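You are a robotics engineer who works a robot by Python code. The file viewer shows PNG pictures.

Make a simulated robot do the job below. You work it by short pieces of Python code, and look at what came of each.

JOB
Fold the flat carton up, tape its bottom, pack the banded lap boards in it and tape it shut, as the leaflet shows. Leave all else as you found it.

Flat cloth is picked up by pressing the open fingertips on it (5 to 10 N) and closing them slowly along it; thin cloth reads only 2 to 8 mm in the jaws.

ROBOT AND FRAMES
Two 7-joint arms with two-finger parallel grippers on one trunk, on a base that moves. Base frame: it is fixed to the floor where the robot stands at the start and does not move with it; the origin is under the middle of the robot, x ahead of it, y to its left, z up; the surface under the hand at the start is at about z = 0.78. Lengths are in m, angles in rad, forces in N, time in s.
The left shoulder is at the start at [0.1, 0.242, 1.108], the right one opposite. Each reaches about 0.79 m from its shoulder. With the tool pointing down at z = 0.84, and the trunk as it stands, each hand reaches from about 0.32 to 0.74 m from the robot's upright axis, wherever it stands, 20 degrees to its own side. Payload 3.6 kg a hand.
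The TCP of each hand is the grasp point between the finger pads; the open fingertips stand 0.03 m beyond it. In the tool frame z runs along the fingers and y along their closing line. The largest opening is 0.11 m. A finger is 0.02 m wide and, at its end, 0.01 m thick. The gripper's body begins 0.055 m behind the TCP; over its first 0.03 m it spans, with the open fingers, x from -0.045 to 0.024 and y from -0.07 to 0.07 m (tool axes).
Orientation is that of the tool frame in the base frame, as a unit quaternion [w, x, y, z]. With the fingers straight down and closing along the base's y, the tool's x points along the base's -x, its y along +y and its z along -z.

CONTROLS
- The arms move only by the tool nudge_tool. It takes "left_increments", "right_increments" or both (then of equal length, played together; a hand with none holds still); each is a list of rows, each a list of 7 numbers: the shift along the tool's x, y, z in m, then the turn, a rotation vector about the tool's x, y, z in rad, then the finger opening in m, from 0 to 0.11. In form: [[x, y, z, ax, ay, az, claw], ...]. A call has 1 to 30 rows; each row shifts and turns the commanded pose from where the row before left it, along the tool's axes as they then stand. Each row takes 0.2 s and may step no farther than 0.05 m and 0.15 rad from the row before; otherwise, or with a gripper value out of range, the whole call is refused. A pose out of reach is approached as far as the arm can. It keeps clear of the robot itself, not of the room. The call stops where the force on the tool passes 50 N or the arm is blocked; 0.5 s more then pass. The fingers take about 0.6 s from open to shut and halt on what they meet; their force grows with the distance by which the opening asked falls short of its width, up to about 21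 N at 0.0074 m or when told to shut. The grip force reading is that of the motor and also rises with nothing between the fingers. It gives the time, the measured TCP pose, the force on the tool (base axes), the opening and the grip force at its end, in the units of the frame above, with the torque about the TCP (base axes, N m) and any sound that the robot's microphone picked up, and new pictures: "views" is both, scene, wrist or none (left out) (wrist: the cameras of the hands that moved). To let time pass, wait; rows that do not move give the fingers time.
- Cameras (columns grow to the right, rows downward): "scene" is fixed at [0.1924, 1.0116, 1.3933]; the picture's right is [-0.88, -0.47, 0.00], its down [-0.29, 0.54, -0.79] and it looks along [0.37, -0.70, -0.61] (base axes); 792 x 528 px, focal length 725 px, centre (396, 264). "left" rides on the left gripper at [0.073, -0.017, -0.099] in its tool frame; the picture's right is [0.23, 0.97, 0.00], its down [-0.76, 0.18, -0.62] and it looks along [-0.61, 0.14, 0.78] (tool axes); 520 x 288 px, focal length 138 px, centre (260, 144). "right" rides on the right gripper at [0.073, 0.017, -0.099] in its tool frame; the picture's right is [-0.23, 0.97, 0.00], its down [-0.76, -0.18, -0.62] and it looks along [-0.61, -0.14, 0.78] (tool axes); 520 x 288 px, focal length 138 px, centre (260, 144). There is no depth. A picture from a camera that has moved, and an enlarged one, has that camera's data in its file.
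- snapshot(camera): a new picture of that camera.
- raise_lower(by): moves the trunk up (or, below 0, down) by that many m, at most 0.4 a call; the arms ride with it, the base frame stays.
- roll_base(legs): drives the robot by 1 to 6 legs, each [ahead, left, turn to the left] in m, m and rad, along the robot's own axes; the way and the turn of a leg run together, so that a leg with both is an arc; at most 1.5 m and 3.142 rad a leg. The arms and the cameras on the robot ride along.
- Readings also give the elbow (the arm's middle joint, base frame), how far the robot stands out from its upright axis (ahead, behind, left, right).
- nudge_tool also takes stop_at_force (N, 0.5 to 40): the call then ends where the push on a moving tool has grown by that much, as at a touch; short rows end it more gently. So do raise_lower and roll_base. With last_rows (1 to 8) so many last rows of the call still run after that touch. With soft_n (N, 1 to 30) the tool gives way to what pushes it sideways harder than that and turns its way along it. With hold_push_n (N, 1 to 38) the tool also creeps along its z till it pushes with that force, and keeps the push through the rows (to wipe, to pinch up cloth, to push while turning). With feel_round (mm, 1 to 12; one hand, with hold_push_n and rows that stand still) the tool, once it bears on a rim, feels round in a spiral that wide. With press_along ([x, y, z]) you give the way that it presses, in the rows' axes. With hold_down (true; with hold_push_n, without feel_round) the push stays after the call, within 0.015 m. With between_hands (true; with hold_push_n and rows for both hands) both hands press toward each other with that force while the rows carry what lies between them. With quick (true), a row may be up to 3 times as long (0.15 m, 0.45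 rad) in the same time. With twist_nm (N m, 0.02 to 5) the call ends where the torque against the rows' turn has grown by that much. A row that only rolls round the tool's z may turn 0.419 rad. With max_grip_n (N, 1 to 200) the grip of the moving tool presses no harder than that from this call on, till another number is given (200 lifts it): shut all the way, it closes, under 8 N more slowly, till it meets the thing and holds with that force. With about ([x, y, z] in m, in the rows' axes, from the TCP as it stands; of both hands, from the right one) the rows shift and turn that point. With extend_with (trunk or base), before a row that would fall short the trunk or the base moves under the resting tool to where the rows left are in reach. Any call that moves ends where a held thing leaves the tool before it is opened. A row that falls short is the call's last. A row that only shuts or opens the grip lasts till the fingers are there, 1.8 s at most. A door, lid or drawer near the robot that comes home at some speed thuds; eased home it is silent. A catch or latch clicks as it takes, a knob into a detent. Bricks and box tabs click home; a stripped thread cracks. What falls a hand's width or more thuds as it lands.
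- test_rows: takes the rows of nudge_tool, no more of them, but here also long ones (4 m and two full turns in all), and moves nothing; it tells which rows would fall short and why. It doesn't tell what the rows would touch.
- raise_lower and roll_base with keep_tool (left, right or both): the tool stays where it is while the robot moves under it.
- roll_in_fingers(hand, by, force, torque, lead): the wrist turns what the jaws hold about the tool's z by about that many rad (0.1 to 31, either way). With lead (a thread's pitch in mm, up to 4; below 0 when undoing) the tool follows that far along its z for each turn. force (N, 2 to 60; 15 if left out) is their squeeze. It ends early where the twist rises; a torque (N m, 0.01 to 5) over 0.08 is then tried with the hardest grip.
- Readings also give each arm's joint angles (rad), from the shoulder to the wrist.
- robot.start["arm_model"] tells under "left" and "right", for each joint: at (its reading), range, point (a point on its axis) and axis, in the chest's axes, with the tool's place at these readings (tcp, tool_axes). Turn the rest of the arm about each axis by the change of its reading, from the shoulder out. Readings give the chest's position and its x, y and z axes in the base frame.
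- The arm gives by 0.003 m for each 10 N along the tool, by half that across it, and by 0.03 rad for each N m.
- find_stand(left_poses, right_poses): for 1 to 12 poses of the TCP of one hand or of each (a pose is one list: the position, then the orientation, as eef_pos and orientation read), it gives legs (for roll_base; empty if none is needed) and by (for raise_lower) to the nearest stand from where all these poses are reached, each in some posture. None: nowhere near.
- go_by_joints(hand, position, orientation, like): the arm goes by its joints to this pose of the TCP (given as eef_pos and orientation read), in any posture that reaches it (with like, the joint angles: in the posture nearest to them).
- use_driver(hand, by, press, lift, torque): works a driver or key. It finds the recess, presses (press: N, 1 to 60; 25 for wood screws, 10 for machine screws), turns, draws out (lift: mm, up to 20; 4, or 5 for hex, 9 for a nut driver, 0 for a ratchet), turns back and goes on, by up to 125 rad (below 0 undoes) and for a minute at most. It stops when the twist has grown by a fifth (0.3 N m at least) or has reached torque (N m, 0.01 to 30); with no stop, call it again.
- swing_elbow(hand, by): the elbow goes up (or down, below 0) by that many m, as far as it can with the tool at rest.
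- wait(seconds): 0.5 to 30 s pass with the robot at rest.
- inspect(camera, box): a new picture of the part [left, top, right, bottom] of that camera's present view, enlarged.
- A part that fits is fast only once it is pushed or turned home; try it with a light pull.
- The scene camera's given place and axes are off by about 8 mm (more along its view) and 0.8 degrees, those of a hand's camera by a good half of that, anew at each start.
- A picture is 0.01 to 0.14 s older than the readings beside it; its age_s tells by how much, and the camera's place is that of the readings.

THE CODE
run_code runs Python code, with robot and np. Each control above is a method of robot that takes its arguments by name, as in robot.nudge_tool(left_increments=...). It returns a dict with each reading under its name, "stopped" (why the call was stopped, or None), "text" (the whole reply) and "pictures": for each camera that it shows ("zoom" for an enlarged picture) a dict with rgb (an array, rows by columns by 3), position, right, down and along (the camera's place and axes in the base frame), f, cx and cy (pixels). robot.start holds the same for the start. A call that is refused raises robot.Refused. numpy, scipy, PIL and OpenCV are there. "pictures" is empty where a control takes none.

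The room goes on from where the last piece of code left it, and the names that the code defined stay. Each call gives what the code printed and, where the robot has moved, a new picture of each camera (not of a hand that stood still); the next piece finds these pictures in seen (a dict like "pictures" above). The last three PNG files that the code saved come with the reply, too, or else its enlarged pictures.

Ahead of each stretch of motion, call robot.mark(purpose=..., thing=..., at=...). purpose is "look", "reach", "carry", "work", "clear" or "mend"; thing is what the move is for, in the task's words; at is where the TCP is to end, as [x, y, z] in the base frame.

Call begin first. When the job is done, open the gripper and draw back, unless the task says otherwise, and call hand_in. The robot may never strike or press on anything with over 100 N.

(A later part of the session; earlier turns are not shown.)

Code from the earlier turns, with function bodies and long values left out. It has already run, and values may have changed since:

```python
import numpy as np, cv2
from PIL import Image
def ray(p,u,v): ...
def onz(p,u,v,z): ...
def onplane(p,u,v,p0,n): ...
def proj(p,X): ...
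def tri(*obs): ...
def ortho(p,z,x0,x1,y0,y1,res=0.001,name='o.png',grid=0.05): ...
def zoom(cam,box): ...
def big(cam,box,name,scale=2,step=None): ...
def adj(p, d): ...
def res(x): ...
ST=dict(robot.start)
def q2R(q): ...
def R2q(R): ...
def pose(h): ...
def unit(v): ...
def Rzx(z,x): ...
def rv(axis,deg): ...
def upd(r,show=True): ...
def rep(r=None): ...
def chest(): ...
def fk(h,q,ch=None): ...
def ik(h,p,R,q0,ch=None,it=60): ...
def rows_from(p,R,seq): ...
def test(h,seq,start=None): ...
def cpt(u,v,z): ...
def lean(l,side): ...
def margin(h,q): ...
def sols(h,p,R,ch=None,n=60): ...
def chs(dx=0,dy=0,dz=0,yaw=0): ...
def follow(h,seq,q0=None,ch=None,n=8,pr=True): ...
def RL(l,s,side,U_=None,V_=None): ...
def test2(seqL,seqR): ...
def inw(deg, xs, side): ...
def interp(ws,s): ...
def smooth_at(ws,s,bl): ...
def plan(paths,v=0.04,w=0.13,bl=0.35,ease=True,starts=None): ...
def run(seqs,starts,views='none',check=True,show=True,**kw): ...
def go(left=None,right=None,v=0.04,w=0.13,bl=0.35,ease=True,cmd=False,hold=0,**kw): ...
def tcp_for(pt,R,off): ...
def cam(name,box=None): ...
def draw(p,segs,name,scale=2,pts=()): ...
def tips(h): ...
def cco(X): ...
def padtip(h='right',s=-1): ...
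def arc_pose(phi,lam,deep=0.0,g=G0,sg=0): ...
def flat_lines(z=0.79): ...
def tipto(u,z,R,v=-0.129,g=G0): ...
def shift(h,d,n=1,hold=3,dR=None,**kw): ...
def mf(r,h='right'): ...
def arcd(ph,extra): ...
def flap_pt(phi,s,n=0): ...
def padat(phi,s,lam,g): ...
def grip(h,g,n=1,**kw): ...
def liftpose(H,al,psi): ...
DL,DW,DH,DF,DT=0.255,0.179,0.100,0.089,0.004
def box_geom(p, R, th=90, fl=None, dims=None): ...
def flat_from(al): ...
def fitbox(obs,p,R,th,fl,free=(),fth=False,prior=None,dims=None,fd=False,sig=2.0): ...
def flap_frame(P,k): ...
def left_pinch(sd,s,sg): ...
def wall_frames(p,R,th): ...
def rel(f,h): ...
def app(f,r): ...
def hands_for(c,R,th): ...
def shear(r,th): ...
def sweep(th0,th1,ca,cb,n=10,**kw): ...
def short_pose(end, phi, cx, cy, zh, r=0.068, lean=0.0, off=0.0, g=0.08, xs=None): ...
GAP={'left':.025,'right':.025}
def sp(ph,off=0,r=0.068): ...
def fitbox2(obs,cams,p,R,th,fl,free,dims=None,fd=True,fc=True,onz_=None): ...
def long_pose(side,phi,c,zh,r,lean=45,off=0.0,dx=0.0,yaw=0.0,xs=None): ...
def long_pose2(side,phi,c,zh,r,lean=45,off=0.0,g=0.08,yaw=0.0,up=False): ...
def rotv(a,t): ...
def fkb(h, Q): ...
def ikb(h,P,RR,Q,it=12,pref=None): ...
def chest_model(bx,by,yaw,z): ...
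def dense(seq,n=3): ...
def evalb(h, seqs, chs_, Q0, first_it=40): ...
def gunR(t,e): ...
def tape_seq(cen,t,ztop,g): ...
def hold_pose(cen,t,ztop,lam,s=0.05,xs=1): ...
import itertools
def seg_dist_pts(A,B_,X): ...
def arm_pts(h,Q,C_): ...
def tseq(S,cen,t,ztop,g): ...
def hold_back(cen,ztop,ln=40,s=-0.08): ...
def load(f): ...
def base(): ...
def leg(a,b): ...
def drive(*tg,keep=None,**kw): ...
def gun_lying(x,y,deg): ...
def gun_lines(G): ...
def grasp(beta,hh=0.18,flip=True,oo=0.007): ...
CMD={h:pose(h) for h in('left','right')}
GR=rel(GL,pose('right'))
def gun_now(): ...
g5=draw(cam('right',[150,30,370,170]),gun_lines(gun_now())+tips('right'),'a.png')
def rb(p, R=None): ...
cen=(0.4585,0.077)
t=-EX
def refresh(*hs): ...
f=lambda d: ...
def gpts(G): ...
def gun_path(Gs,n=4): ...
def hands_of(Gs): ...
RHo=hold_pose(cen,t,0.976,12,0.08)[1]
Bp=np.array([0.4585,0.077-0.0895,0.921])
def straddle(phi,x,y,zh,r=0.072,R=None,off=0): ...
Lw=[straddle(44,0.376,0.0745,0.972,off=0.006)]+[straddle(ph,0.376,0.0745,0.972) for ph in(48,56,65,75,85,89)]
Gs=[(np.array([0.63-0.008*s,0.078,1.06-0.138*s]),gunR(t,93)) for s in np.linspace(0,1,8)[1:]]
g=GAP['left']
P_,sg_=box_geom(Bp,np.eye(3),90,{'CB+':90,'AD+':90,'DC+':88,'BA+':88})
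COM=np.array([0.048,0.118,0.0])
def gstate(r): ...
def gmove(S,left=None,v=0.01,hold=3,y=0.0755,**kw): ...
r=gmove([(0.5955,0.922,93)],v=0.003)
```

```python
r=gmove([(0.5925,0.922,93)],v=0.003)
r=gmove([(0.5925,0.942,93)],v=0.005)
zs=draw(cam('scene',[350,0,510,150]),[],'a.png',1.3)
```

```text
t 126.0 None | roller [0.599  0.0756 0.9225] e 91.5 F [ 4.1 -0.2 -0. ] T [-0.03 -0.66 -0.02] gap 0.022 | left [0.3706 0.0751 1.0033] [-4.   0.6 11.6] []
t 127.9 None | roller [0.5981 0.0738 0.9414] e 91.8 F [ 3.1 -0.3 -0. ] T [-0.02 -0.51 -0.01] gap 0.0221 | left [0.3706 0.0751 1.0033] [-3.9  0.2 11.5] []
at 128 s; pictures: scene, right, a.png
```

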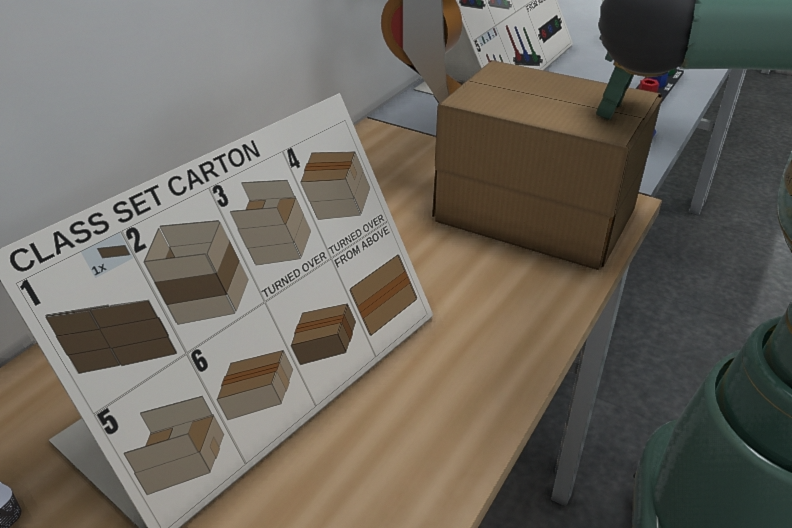

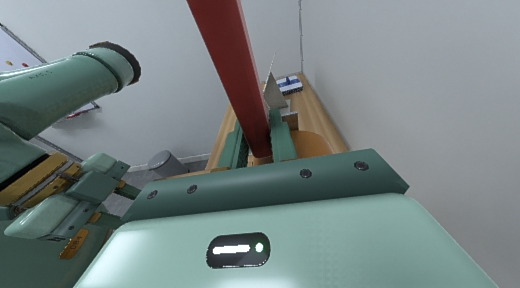

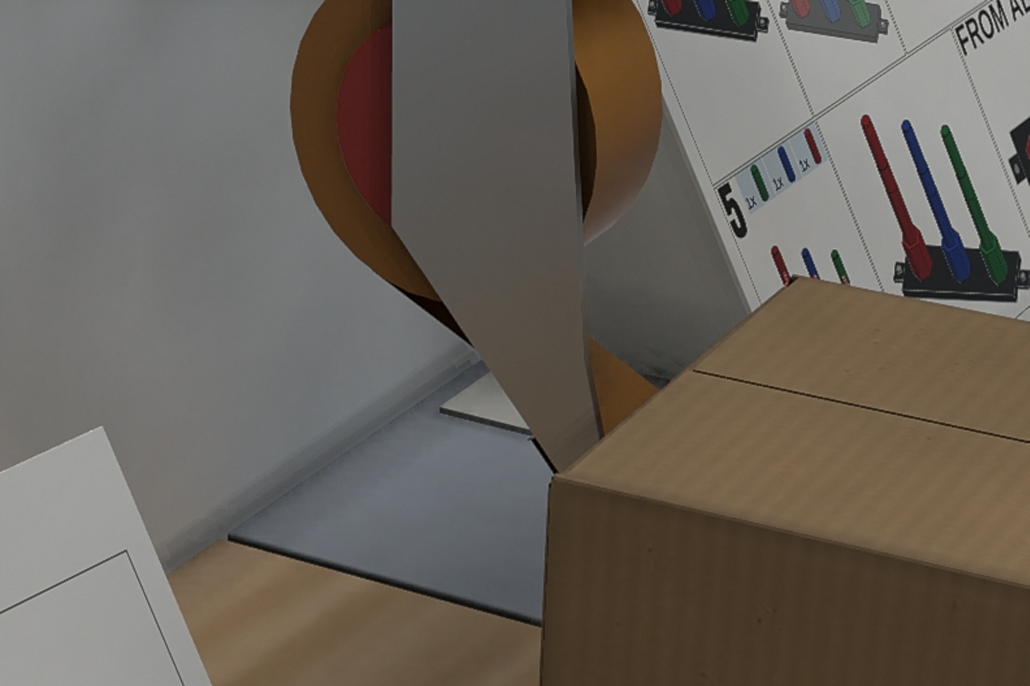

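```python
r=gmove([(0.592,0.966,93),(0.592,0.982,93),(0.585,0.991,93),(0.565,0.992,93)],v=0.006)
zs=draw(cam('scene',[390,0,530,130]),[],'a.png',1.3)
```

```text
t 131.4 None | roller [0.5656 0.0736 0.9916] e 92.9 F [-0.3  0.1  0.2] T [-0.02  0.04 -0.01] gap 0.022 | left [0.3706 0.0751 1.0034] [-2.9 -0.4 11.4] []
at 131 s; pictures: scene, right, a.png
```

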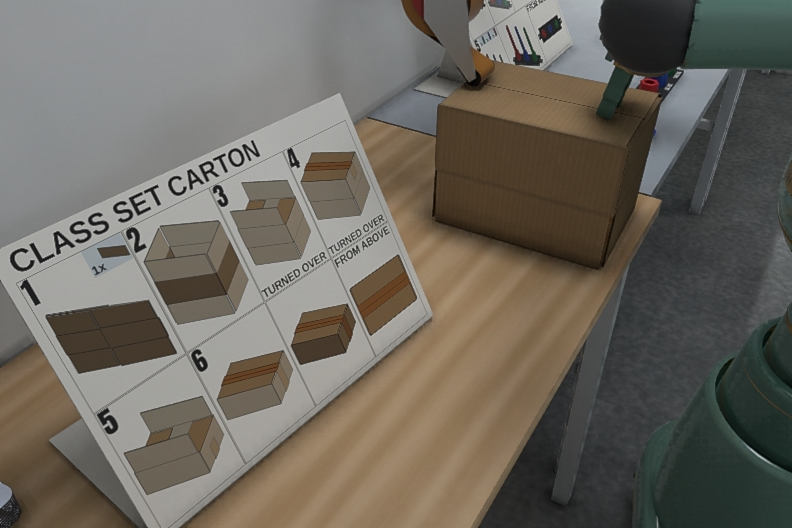

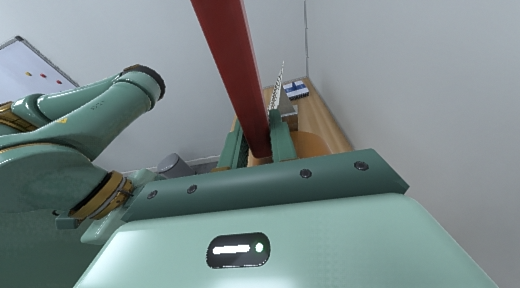

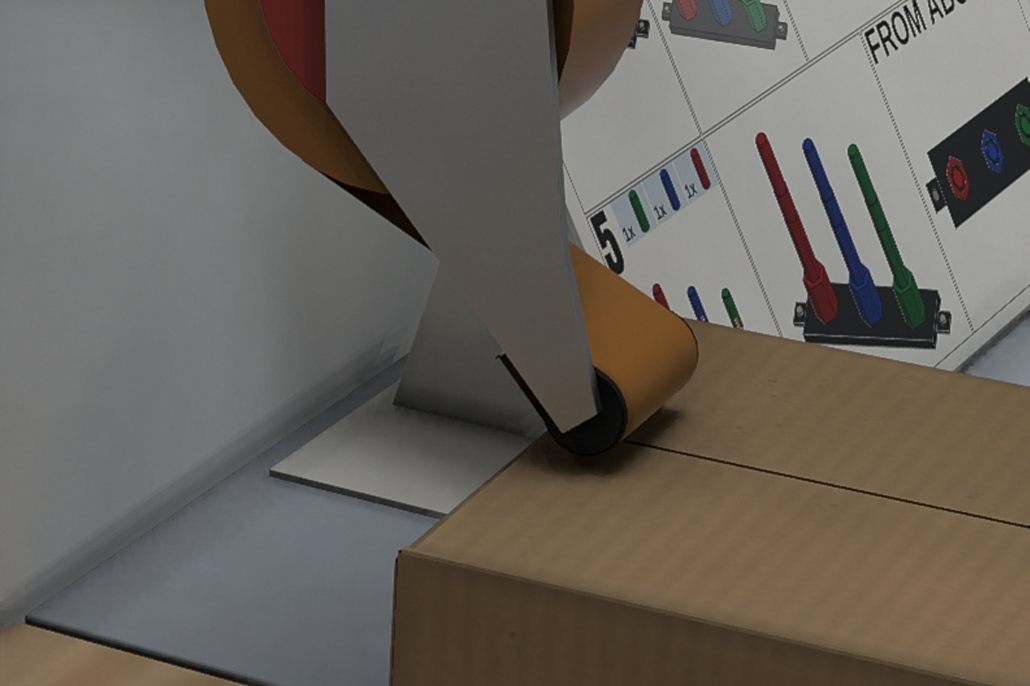

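```python
sc=cam('scene')
print('table back corner',onz(sc,368,118,0.78))
z=draw(cam('scene',[340,0,600,170]),[],'a.png',1.3)
print('other leaflet feet',onz(sc,413,89,0.78),onz(sc,500,108,0.78),onz(sc,437,73,0.78))
cand=list(itertools.product((0.02,-0.013),(-0.03,0.02,0.07),(13,20,27,34),(1.21,))); C_=[chest_model(*x) for x in cand]; N=len(cand)
mL,e,b,QL=evalb('left',[[pose('left')]]*N,C_,np.tile(ST['left_joint angles'],(N,1))); okA=np.where((e<0.002)&(b>0.22),mL,0)
for er in(25,33):
    S1=[(-0.107,0.015,93),(-0.16,0.0,90+er*0.7),(-0.15,-0.055,90+er),(-0.14,-0.005,90+er),(-0.12,0.0125,100),(0.03,0.0125,88)]
    m,e,b,QQ=evalb('right',[dense(tseq(S1,cen,t,0.974,GR))]*N,C_,np.tile(ST['right_joint angles'],(N,1))); sc_=np.where((e<0.003)&(b>0.24),np.minimum(m,okA),0)
    W=arm_pts('right',QQ[:,6],C_); print(er,'max x of gun',gpts((np.array([0.606,0.0755,0.92]),gunR(t,90+er)))[:,0].max())
    for i in np.argsort(-sc_)[:5]: print(cand[i],round(m[i],2),round(okA[i],2),QQ[i,6].round(1),'elbow',W[i,3].round(2),'wrist',W[i,5].round(2))
```

```text
table back corner [ 0.8602 -0.0979  0.78  ]
other leaflet feet [ 0.8491 -0.2637  0.78  ] [ 0.6552 -0.2663  0.78  ] [ 0.8437 -0.3662  0.78  ]
25 max x of gun 0.7657789864368607
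(0.02, 0.07, 13, 1.21) 0.28 0.41 [ 1.3  0.3 -0.9  0.5 -1.2  1.6 -1.7] elbow [ 0.44 -0.17  1.12] wrist [ 0.72 -0.12  1.09]
(-0.013, -0.03, 27, 1.21) 0.27 0.45 [ 1.2  0.5 -0.7  0.6 -1.2  1.4 -1.5] elbow [ 0.45 -0.22  1.1 ] wrist [ 0.72 -0.12  1.09]
(0.02, -0.03, 20, 1.21) 0.26 0.47 [ 1.2  0.4 -0.8  0.7 -1.2  1.3 -1.4] elbow [ 0.46 -0.23  1.1 ] wrist [ 0.72 -0.12  1.09]
(0.02, 0.02, 13, 1.21) 0.25 0.45 [ 1.4  0.2 -0.9  0.3 -1.2  1.6 -1.7] elbow [ 0.44 -0.17  1.14] wrist [ 0.72 -0.12  1.09]
(-0.013, 0.02, 27, 1.21) 0.23 0.3 [ 1.2  0.6 -0.7  0.7 -1.2  1.5 -1.5] elbow [ 0.45 -0.21  1.1 ] wrist [ 0.72 -0.12  1.09]
33 max x of gun 0.7980802059380356
(0.02, 0.02, 20, 1.21) 0.2 0.45 [ 1.3  0.4 -0.8  0.4 -1.2  1.6 -1.6] elbow [ 0.47 -0.17  1.12] wrist [ 0.75 -0.12  1.07]
(0.02, 0.07, 20, 1.21) 0.18 0.29 [ 1.3  0.5 -0.8  0.5 -1.2  1.7 -1.6] elbow [ 0.46 -0.16  1.11] wrist [ 0.75 -0.12  1.07]
(-0.013, -0.03, 34, 1.21) 0.17 0.31 [ 1.2  0.7 -0.7  0.6 -1.2  1.5 -1.4] elbow [ 0.47 -0.21  1.1 ] wrist [ 0.75 -0.12  1.07]
(0.02, -0.03, 27, 1.21) 0.15 0.48 [ 1.2  0.5 -0.7  0.7 -1.2  1.4 -1.3] elbow [ 0.48 -0.23  1.09] wrist [ 0.75 -0.12  1.07]
(-0.013, 0.07, 27, 1.21) 0.16 0.14 [ 1.4  0.5 -0.8  0.2 -1.3  1.8 -1.7] elbow [ 0.46 -0.12  1.14] wrist [ 0.74 -0.12  1.07]
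at 131 s; pictures: a.png
```

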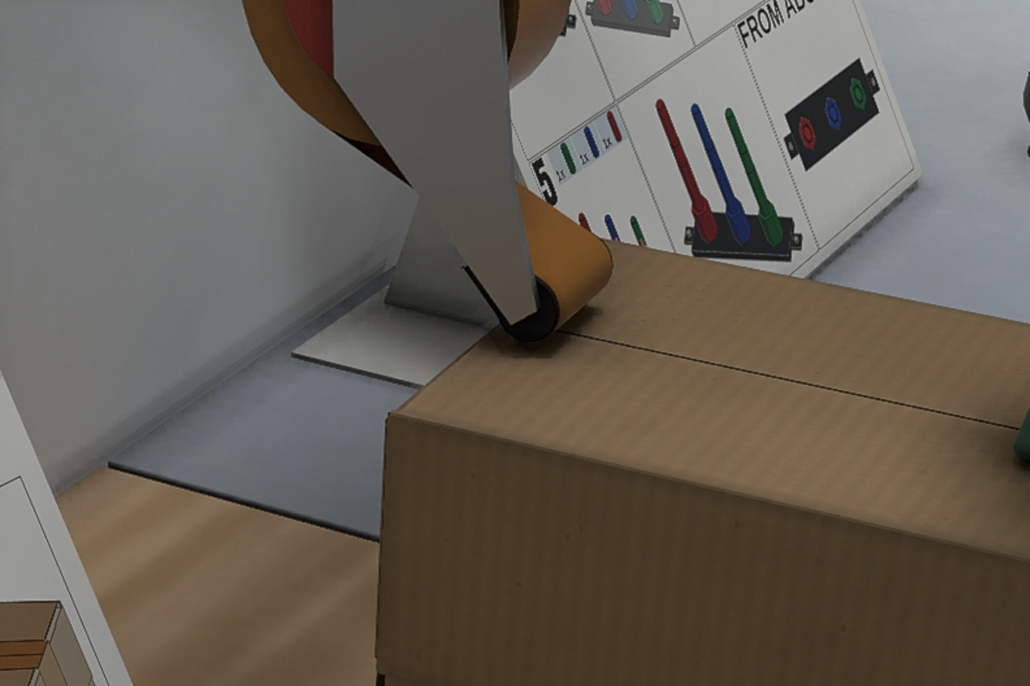

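```python
print('leg foot',onz(sc,562,503,0.0))
robot.mark(purpose='mend',thing='tape (start it again on the far end wall)',at=[0.74,0.068,1.05])
r=drive((0.017,0.0,26),keep='both'); gstate(r)
for er in(35,40,45):
    print(er); test('right',hands_of([(np.array([x,0.0755,z]),gunR(t,e)) for x,z,e in[(0.61,0.995,105),(0.618,0.96,90+er),(0.612,0.92,90+er),(0.59,0.92,90+er),(0.59,0.97,90+er)]]))
```

```text
leg foot [ 0.3334 -0.0298  0.    ]
t 134.2 stopped: None
  left [0.3699 0.077  1.0052] z [ 0.205  0.    -0.979] x [-0.979 -0.002 -0.205] F [-2.5, -0.2, 13.0] T [0.05, 0.09, 0.02] gap 0.0337 0.1 q [ 1.63 -0.   -1.58  1.88  1.9  -1.88  2.03]
  right [0.6068 0.0686 1.1754] z [-0.005  0.995 -0.102] x [0.052 0.102 0.993] F [-0.2, 0.2, -3.5] T [-0.05, 0.07, 0.03] gap 0.022 20.8 q [ 0.95  0.92 -0.57  1.74 -1.26  0.9  -1.02]
  * left_still pressing with 12
  * stops so far 1
base [0.0164 0.0019] 26.4
t 134.2 None | roller [0.5647 0.0763 0.9937] e 92.9 F [-0.2  0.2  0.7] T [-0.02  0.02  0.03] gap 0.022 | left [0.3699 0.077  1.0052] [-2.5 -0.2 13. ] []
35
right every row is in reach
40
right right hand would fall short: row 2, 3 (row 2: the arm is stretched; short by 0.005 m and 0.017 rad; another posture of the arm reaches the last pose; with extend_with the robot looks for a place from which the rows are in reach)
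45
right right hand would fall short: row 2, 3 (row 2: the arm is stretched; short by 0.02 m and 0.087 rad; another posture of the arm reaches the last pose; with extend_with the robot looks for a place from which the rows are in reach)
at 134 s; pictures: scene
```

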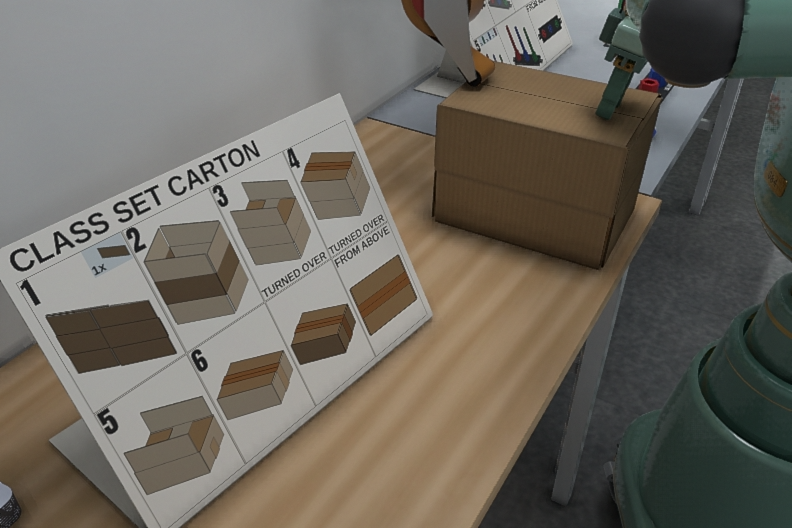

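```python
CMD['right']=pose('right')
r=gmove([(0.60,0.997,102),(0.614,0.975,118),(0.612,0.925,127),(0.603,0.92,127)],v=0.014,hold=0)
r=gmove([(0.591,0.92,127)],v=0.004)
```

```text
t 138.8 None | roller [0.6037 0.0767 0.9168] e 126.8 F [ 0.1  0.2 -0.3] T [-0.03  0.01  0.  ] gap 0.022 | left [0.37   0.0768 1.0051] [-2.6 -1.1 11.9] []
t 140.4 None | roller [0.5963 0.0764 0.916 ] e 125.9 F [4.7 0.3 0.2] T [-0.05 -0.53 -0.06] gap 0.0229 | left [0.3701 0.0768 1.0051] [-3.7 -0.4 12.6] []
at 140 s; pictures: scene, right
```

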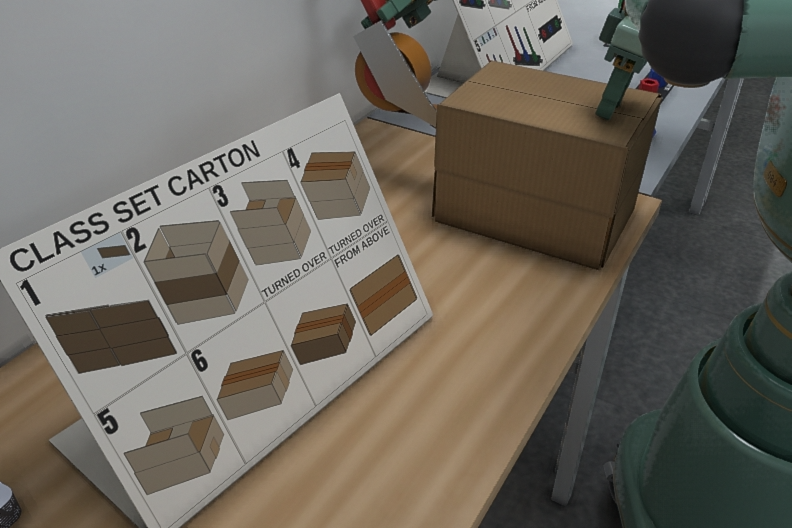

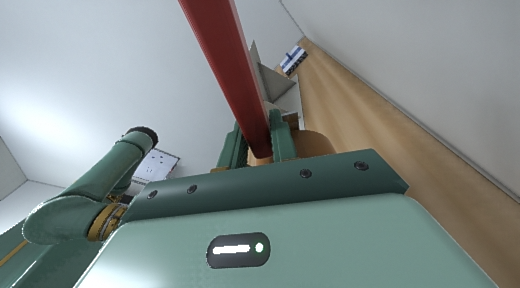

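```python
zs=draw(cam('scene',[340,0,500,150]),gun_lines(gun_now()),'a.png',1.3)
zr=draw(cam('right',[150,0,370,170]),gun_lines(gun_now()),'b.png')
print(r['text'])
```

```text
time_s: 140.4
left_eef_pos: [0.3701, 0.0768, 1.0051]
left_orientation: [0.102, 0.0, 0.995, 0.0]
left_force: [-3.6, -0.6, 12.2]
left_mean force: [-3.71, -0.42, 12.64]
left_still pressing with: 12
left_ft_torque: [0.05, 0.14, 0.0]
left_finger_gap: 0.0337
left_finger_force: 0.0
left_joint angles: [1.634, -0.002, -1.581, 1.88, 1.906, -1.88, 2.028]
left_elbow: [0.2581, 0.3596, 1.189]
right_eef_pos: [0.7305, 0.0678, 1.0456]
right_orientation: [-0.612, 0.647, 0.351, 0.291]
right_force: [4.7, 0.9, -3.8]
right_mean force: [4.66, 0.26, -3.97]
right_ft_torque: [-0.08, -0.64, -0.06]
right_finger_gap: 0.0229
right_finger_force: 21.2
right_joint angles: [1.147, 0.576, -0.719, 0.73, -1.171, 1.428, -1.346]
right_elbow: [0.4667, -0.2171, 1.0854]
right joints allow a turn about the tool's z of: [4.538, -1.571]
trunk travel left (down, up): [-0.326, 0.437]
robot x, y, heading: [0.0163, 0.0019, 0.46]
stands out: [0.702, 0.326, 0.295, 0.488]
chest position: [0.0576, 0.0226, 1.2122]
chest axes: [[0.8908, 0.4368, -0.1257], [-0.4402, 0.8979, 0.0002], [0.113, 0.0552, 0.9921]]
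stops so far: 1
at 140 s; pictures: a.png, b.png
```

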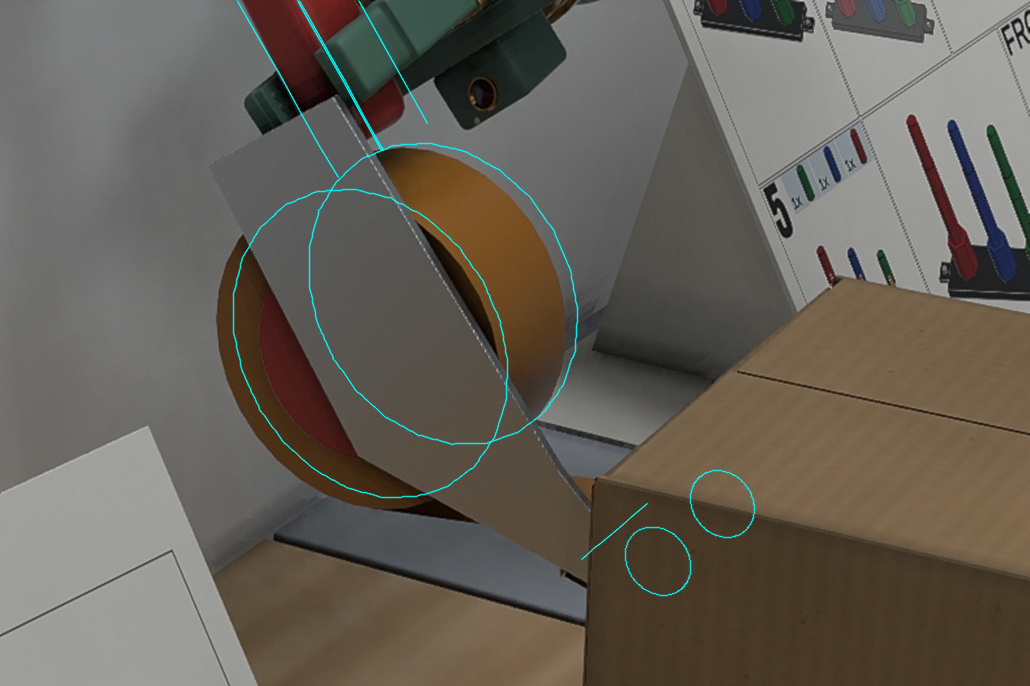

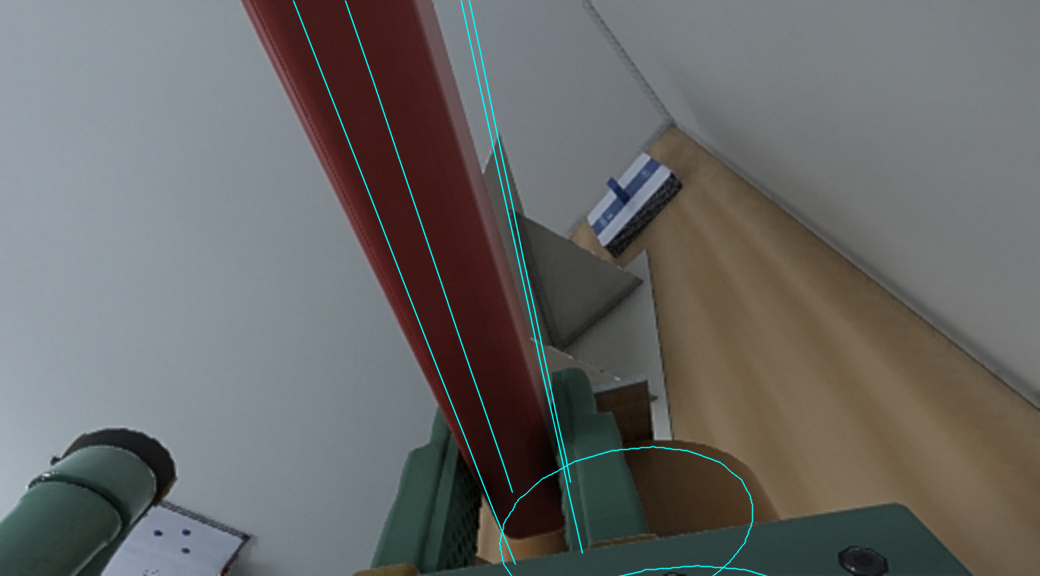

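```python
r=gmove([(0.590,0.945,127)],v=0.005)
r=gmove([(0.589,0.968,126),(0.589,0.984,122),(0.582,0.996,116),(0.562,0.997,105)],v=0.007)
zs=draw(cam('scene',[390,0,530,130]),gun_lines(gun_now()),'a.png',1.3)
```

```text
t 142.5 None | roller [0.5957 0.0761 0.9407] e 125.9 F [ 3.1 -0.   0. ] T [-0.05 -0.47 -0.03] gap 0.023 | left [0.3701 0.0768 1.0051] [-3.9  0.  12.9] []
t 147.6 None | roller [0.5629 0.0759 0.9975] e 105.4 F [-0.2 -0.4  0.3] T [-0.01  0.    0.03] gap 0.022 | left [0.37   0.0768 1.0051] [-2.9 -0.5 12. ] [('heard', 'rip')]
at 148 s; pictures: scene, right, a.png
```

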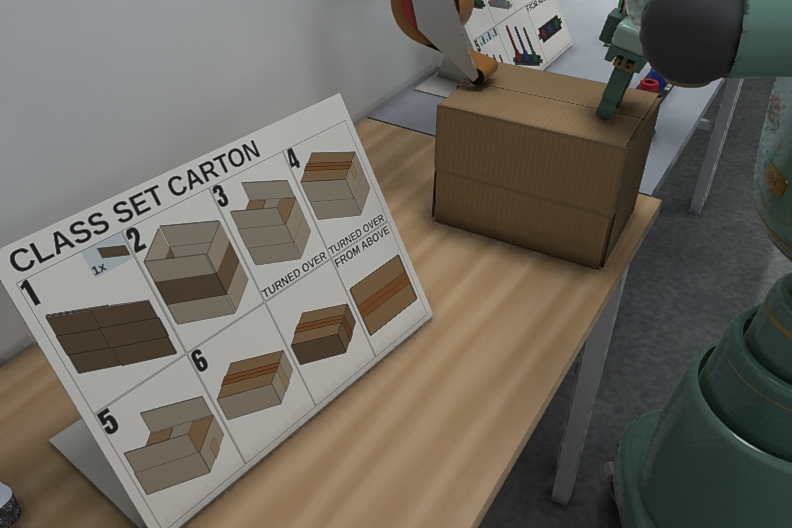

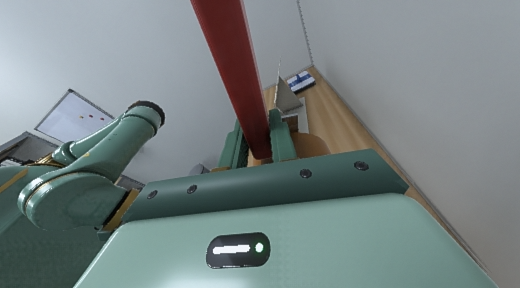

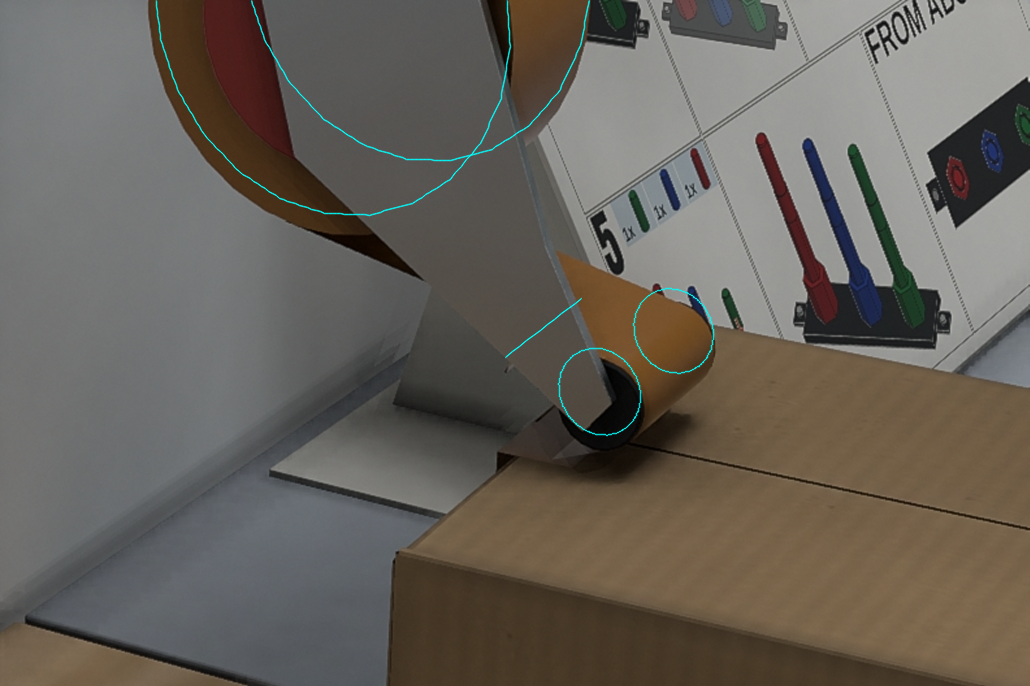

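```python
print([ (k,v) for k,v in r.items() if k=='heard'])
zs=draw(cam('scene',[445,55,505,105]),[],'a.png',1.5)
zs2=draw(cam('scene',[445,55,505,105]),gun_lines(gun_now())+[[[0.5895,0.05,0.92],[0.5895,0.05,0.974],[0.5,0.05,0.974]],[[0.5895,0.1,0.92],[0.5895,0.1,0.974],[0.5,0.1,0.974]]],'b.png',1.5)
```

```text
[('heard', 'rip')]
at 148 s; pictures: a.png, b.png
```

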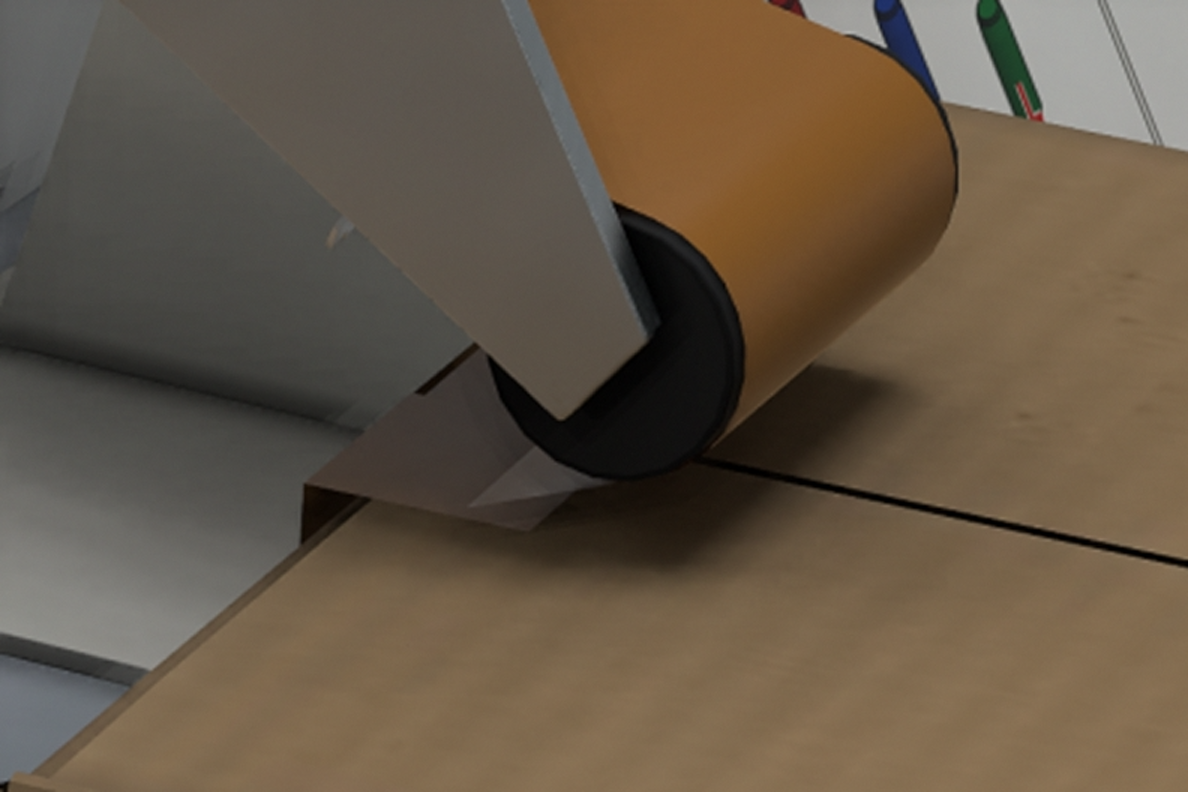

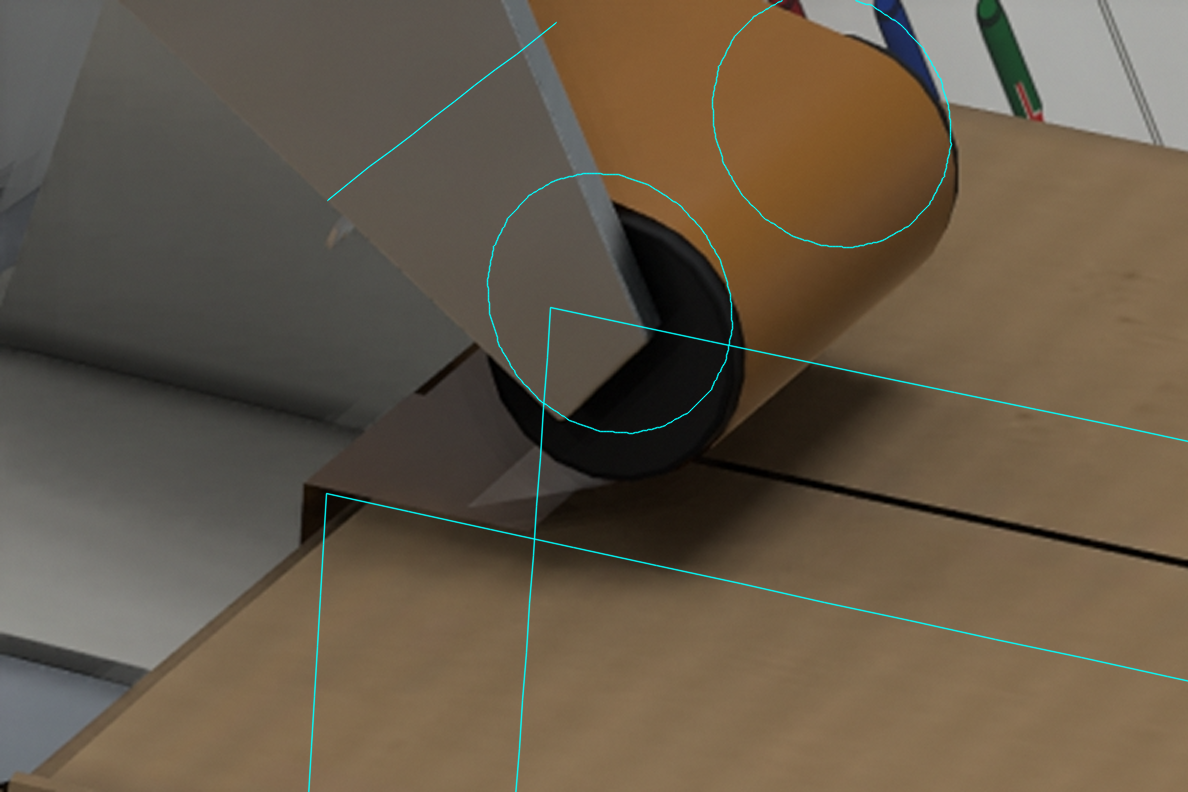

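```python
now=draw(cam('right',[150,30,370,170]),[],'c.png')
a=g5['rgb'].copy(); b=now['rgb']
Image.fromarray(np.hstack([a[:,200:860],b[:,200:860]])).save('a.png')
zs=draw(cam('scene',[390,0,530,130]),[],'c.png',1.3)
zl=draw(cam('left'),gun_lines(gun_now()),'b.png')
```

```text
at 148 s; pictures: a.png, c.png, b.png
```

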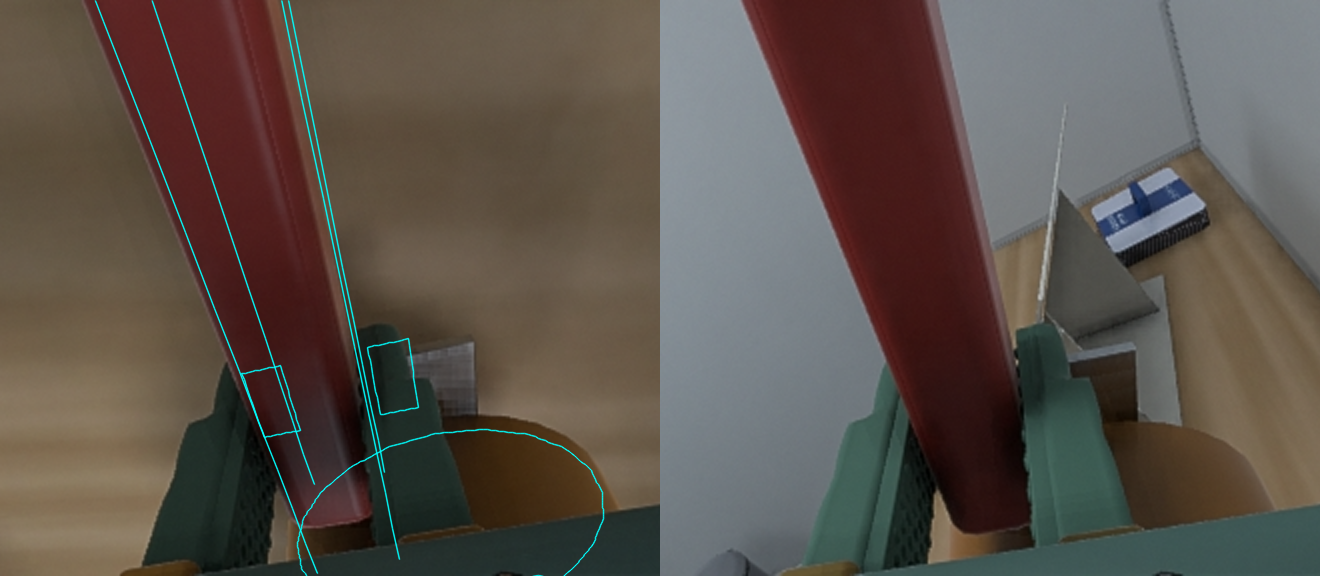

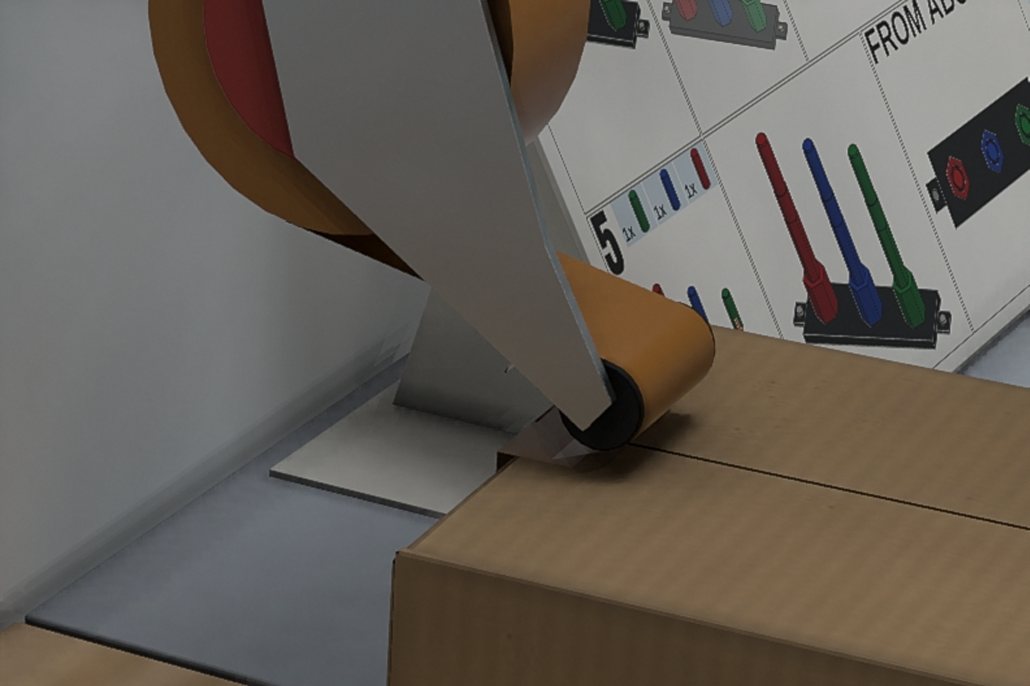

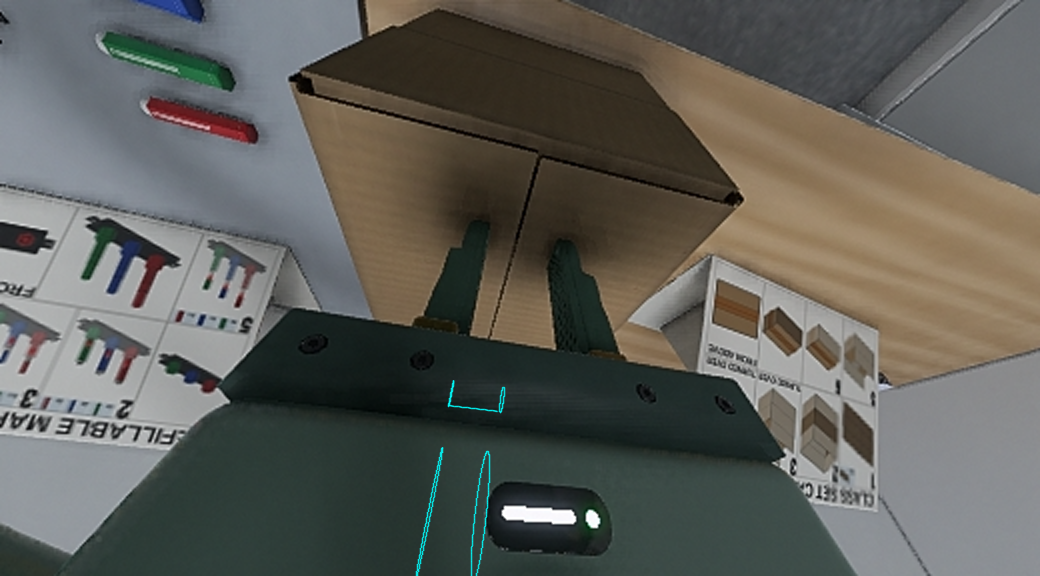

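```python
GR=(GR[0]+[0,0.003,0],GR[1])
robot.mark(purpose='work',thing='tape (roll it along the bottom seam)',at=[0.46,0.068,1.17])
r=gmove([(0.563,0.990,93),(0.563,0.9835,89)],v=0.004)
zs=draw(cam('scene',[425,35,525,115]),[],'a.png',1.3)
```

```text
t 151.1 None | roller [0.5623 0.0782 0.9872] e 89.4 F [ 1.2 -0.8 13.1] T [-0.11  0.16  0.02] gap 0.022 | left [0.37   0.0768 1.0051] [-0.9  0.1 11.9] [('heard', 'rip')]
at 151 s; pictures: scene, right, a.png
```

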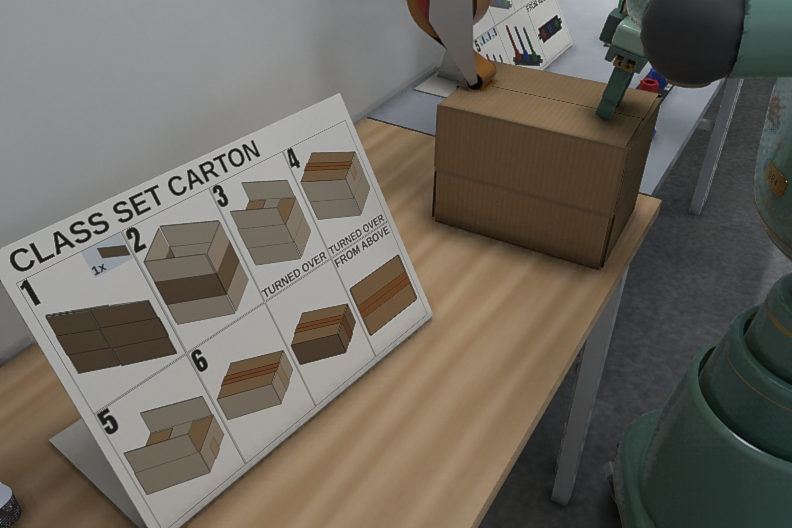

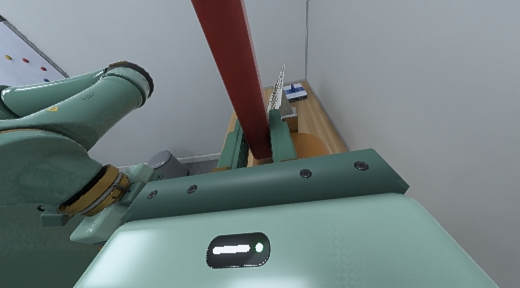

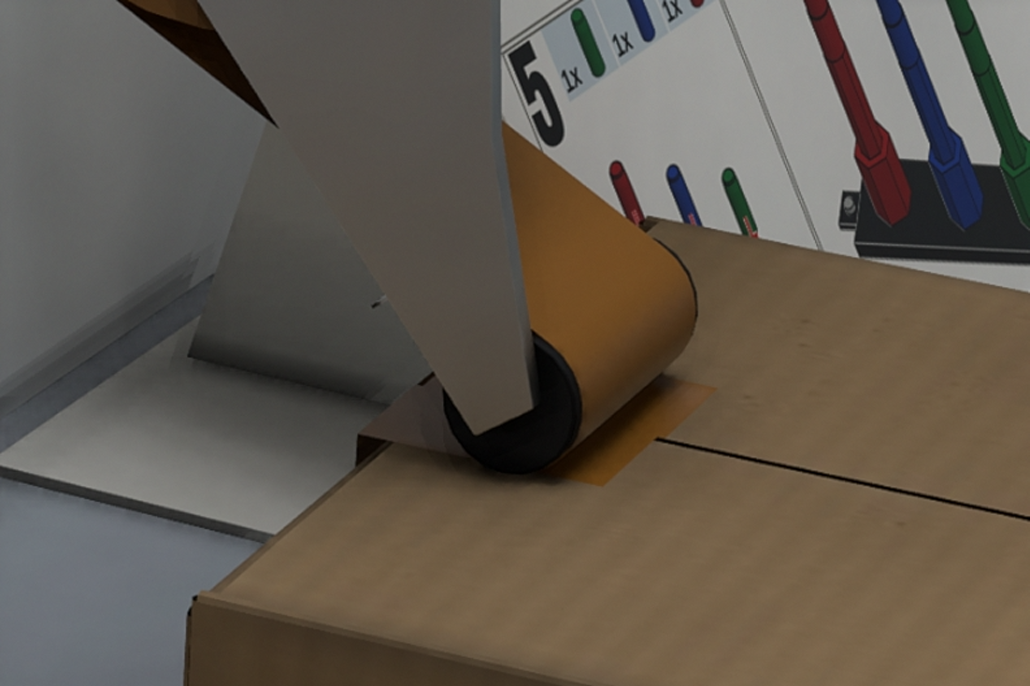

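```python
r=gmove([(0.55,0.9845,89),(0.49,0.9845,88)],v=0.008)
zs=draw(cam('scene',[425,30,565,130]),[],'a.png',1.3)
```

```text
t 154.0 None | roller [0.4907 0.0773 0.987 ] e 88.0 F [ 1.1 -0.   9.1] T [-0.05  0.07 -0.03] gap 0.022 | left [0.37   0.0769 1.0051] [-1.6 -0.2 11.3] [('heard', 'rip, rip')]
at 154 s; pictures: scene, right, a.png
```

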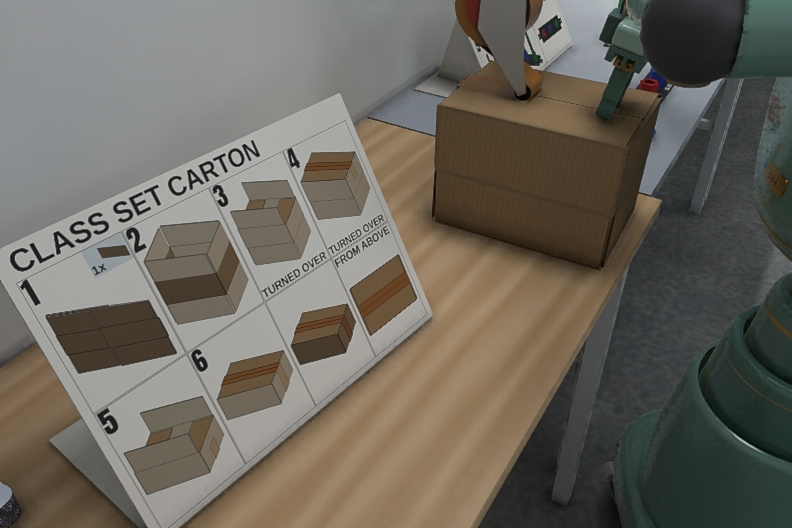

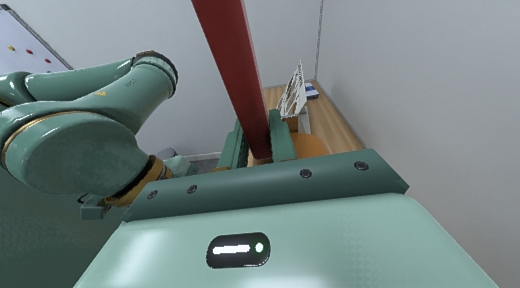

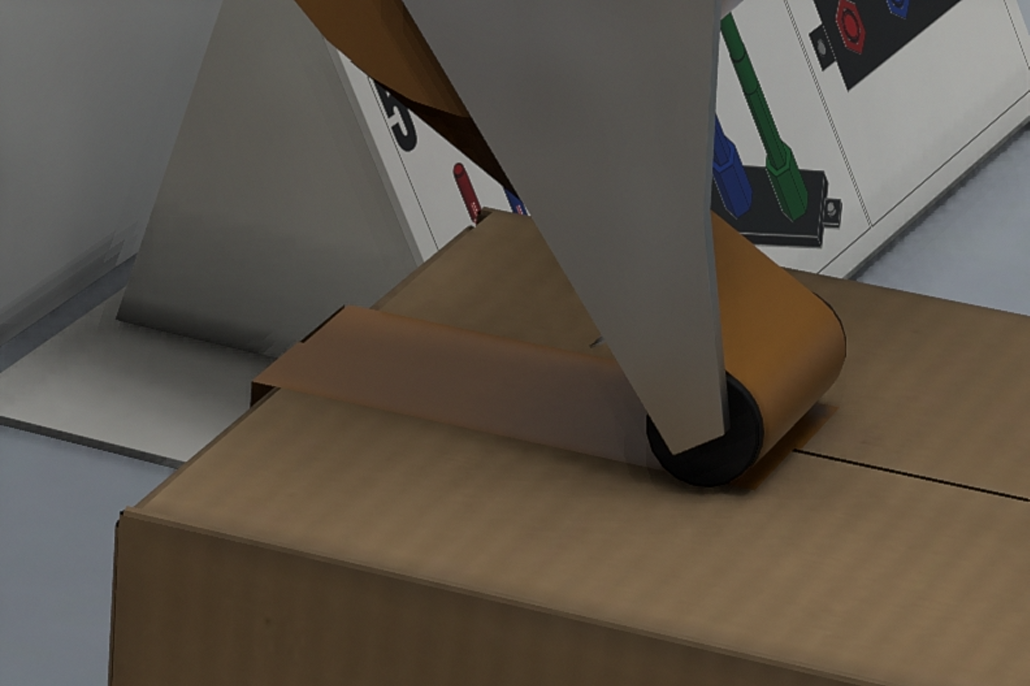

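```python
r=gmove([(0.43,0.9845,80)],v=0.009)
def gG(S,y=0.0755): return [(np.array([x,y,z]),gunR(t,e)) for x,z,e in S]
SE=[(0.43,0.9845,80),(0.38,0.9845,68),(0.325,0.9845,50),(0.313,0.965,25),(0.313,0.92,8),(0.313,0.92,60)]
sq=dense([app(g,GR) for g in gG(SE)])
RB=Rzx([0.12,-0.6,-0.79],[-1,0,0]); hb=(np.array([0.56,0.115,0.974])-0.03*RB[:,2],RB)
cand=list(itertools.product((0.0,-0.05,-0.1,-0.15),(0.15,0.22,0.3,0.36),(-10,-20,-30),(1.21,))); C_=[chest_model(*x) for x in cand]; N=len(cand)
mL,e,b,QL=evalb('left',[dense([pose('left'),(np.array([0.42,0.22,1.06]),RB),hb])]*N,C_,np.tile(ST['left_joint angles'],(N,1))); okA=np.where((e<0.002)&(b>0.22),mL,0)
m,e,b,QQ=evalb('right',[sq]*N,C_,np.tile(ST['right_joint angles'],(N,1))); sc_=np.where((e<0.003)&(b>0.22),np.minimum(m,okA),0)
for i in np.argsort(-sc_)[:8]:
    X=gpts(gG(SE)[4]); c_,Cc=C_[i]; print(cand[i],round(m[i],2),round(okA[i],2),round(b[i],2),'gun to axis %.2f'%np.linalg.norm(X[:,:2]-cand[i][:2],axis=1).min(),QQ[i,0].round(1),QQ[i,12].round(1),QL[i,-1].round(1))
```

```text
t 156.9 None | roller [0.4325 0.076  0.9869] e 79.6 F [ 0.9 -0.1  9.7] T [ 0.04 -0.18  0.03] gap 0.022 | left [0.37   0.0769 1.0051] [-1.5 -0.3 11.4] [('heard', 'rip, rip')]
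(-0.15, 0.15, -10, 1.21) 0.0 0.5 0.31 gun to axis 0.19 [ 1.4  0.3 -0.9  1.  -1.2  1.4 -1.8] [ 0.1  0.6 -0.5  2.2 -1.5  1.1 -3. ] [ 1.5  0.2 -1.1  0.5  2.  -1.4  0.8]
(-0.1, 0.15, -20, 1.21) 0.0 0.4 0.3 gun to axis 0.14 [ 1.4  0.1 -1.   1.1 -1.2  1.4 -1.8] [ 0.2  0.6 -0.8  2.2 -1.5  1.  -3. ] [ 1.4  0.8 -1.2  1.4  2.  -1.2  1.2]
(0.0, 0.15, -30, 1.21) 0.0 0.0 0.26 gun to axis 0.07 [ 1.3  0.1 -1.   1.4 -1.2  1.3 -1.6] [ 0.2  0.7 -0.9  2.3 -1.6  1.1 -3. ] [ 1.9  1.2 -2.1  2.   1.8 -0.7  1.5]
(0.0, 0.15, -10, 1.21) 0.0 0.19 0.24 gun to axis 0.07 [ 1.1  0.6 -0.8  1.9 -1.2  1.  -1.3] [-0.4  0.8 -0.5  2.5 -1.6  0.9 -3. ] [ 1.4  0.6 -1.3  1.7  1.8 -1.2  1.5]
(0.0, 0.22, -20, 1.21) 0.0 0.1 0.3 gun to axis 0.13 [ 1.2  0.5 -0.9  1.6 -1.2  1.3 -1.6] [-0.3  0.7 -0.2  2.4 -1.6  1.4 -3. ] [ 1.5  0.7 -1.5  1.7  1.7 -1.   1.6]
(0.0, 0.22, -30, 1.21) 0.0 0.0 0.3 gun to axis 0.13 [ 1.3  0.2 -1.   1.4 -1.2  1.4 -1.7] [-0.   0.7 -0.5  2.3 -1.6  1.4 -3. ] [ 1.8  1.  -1.8  1.9  1.7 -0.8  1.7]
(0.0, 0.3, -10, 1.21) 0.0 0.12 0.31 gun to axis 0.21 [ 1.   0.9 -0.7  1.7 -1.1  1.5 -1.7] [-0.7  0.6  0.3  2.3 -1.4  1.7 -3. ] [ 1.3  0.2 -1.2  1.3  1.6 -1.3  1.6]
(0.0, 0.15, -20, 1.21) 0.0 0.04 0.25 gun to axis 0.07 [ 1.2  0.4 -1.   1.7 -1.2  1.1 -1.4] [-0.1  0.8 -0.7  2.4 -1.6  1.  -3. ] [ 1.5  1.  -1.6  1.9  1.8 -1.   1.5]
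at 157 s; pictures: scene, right
```

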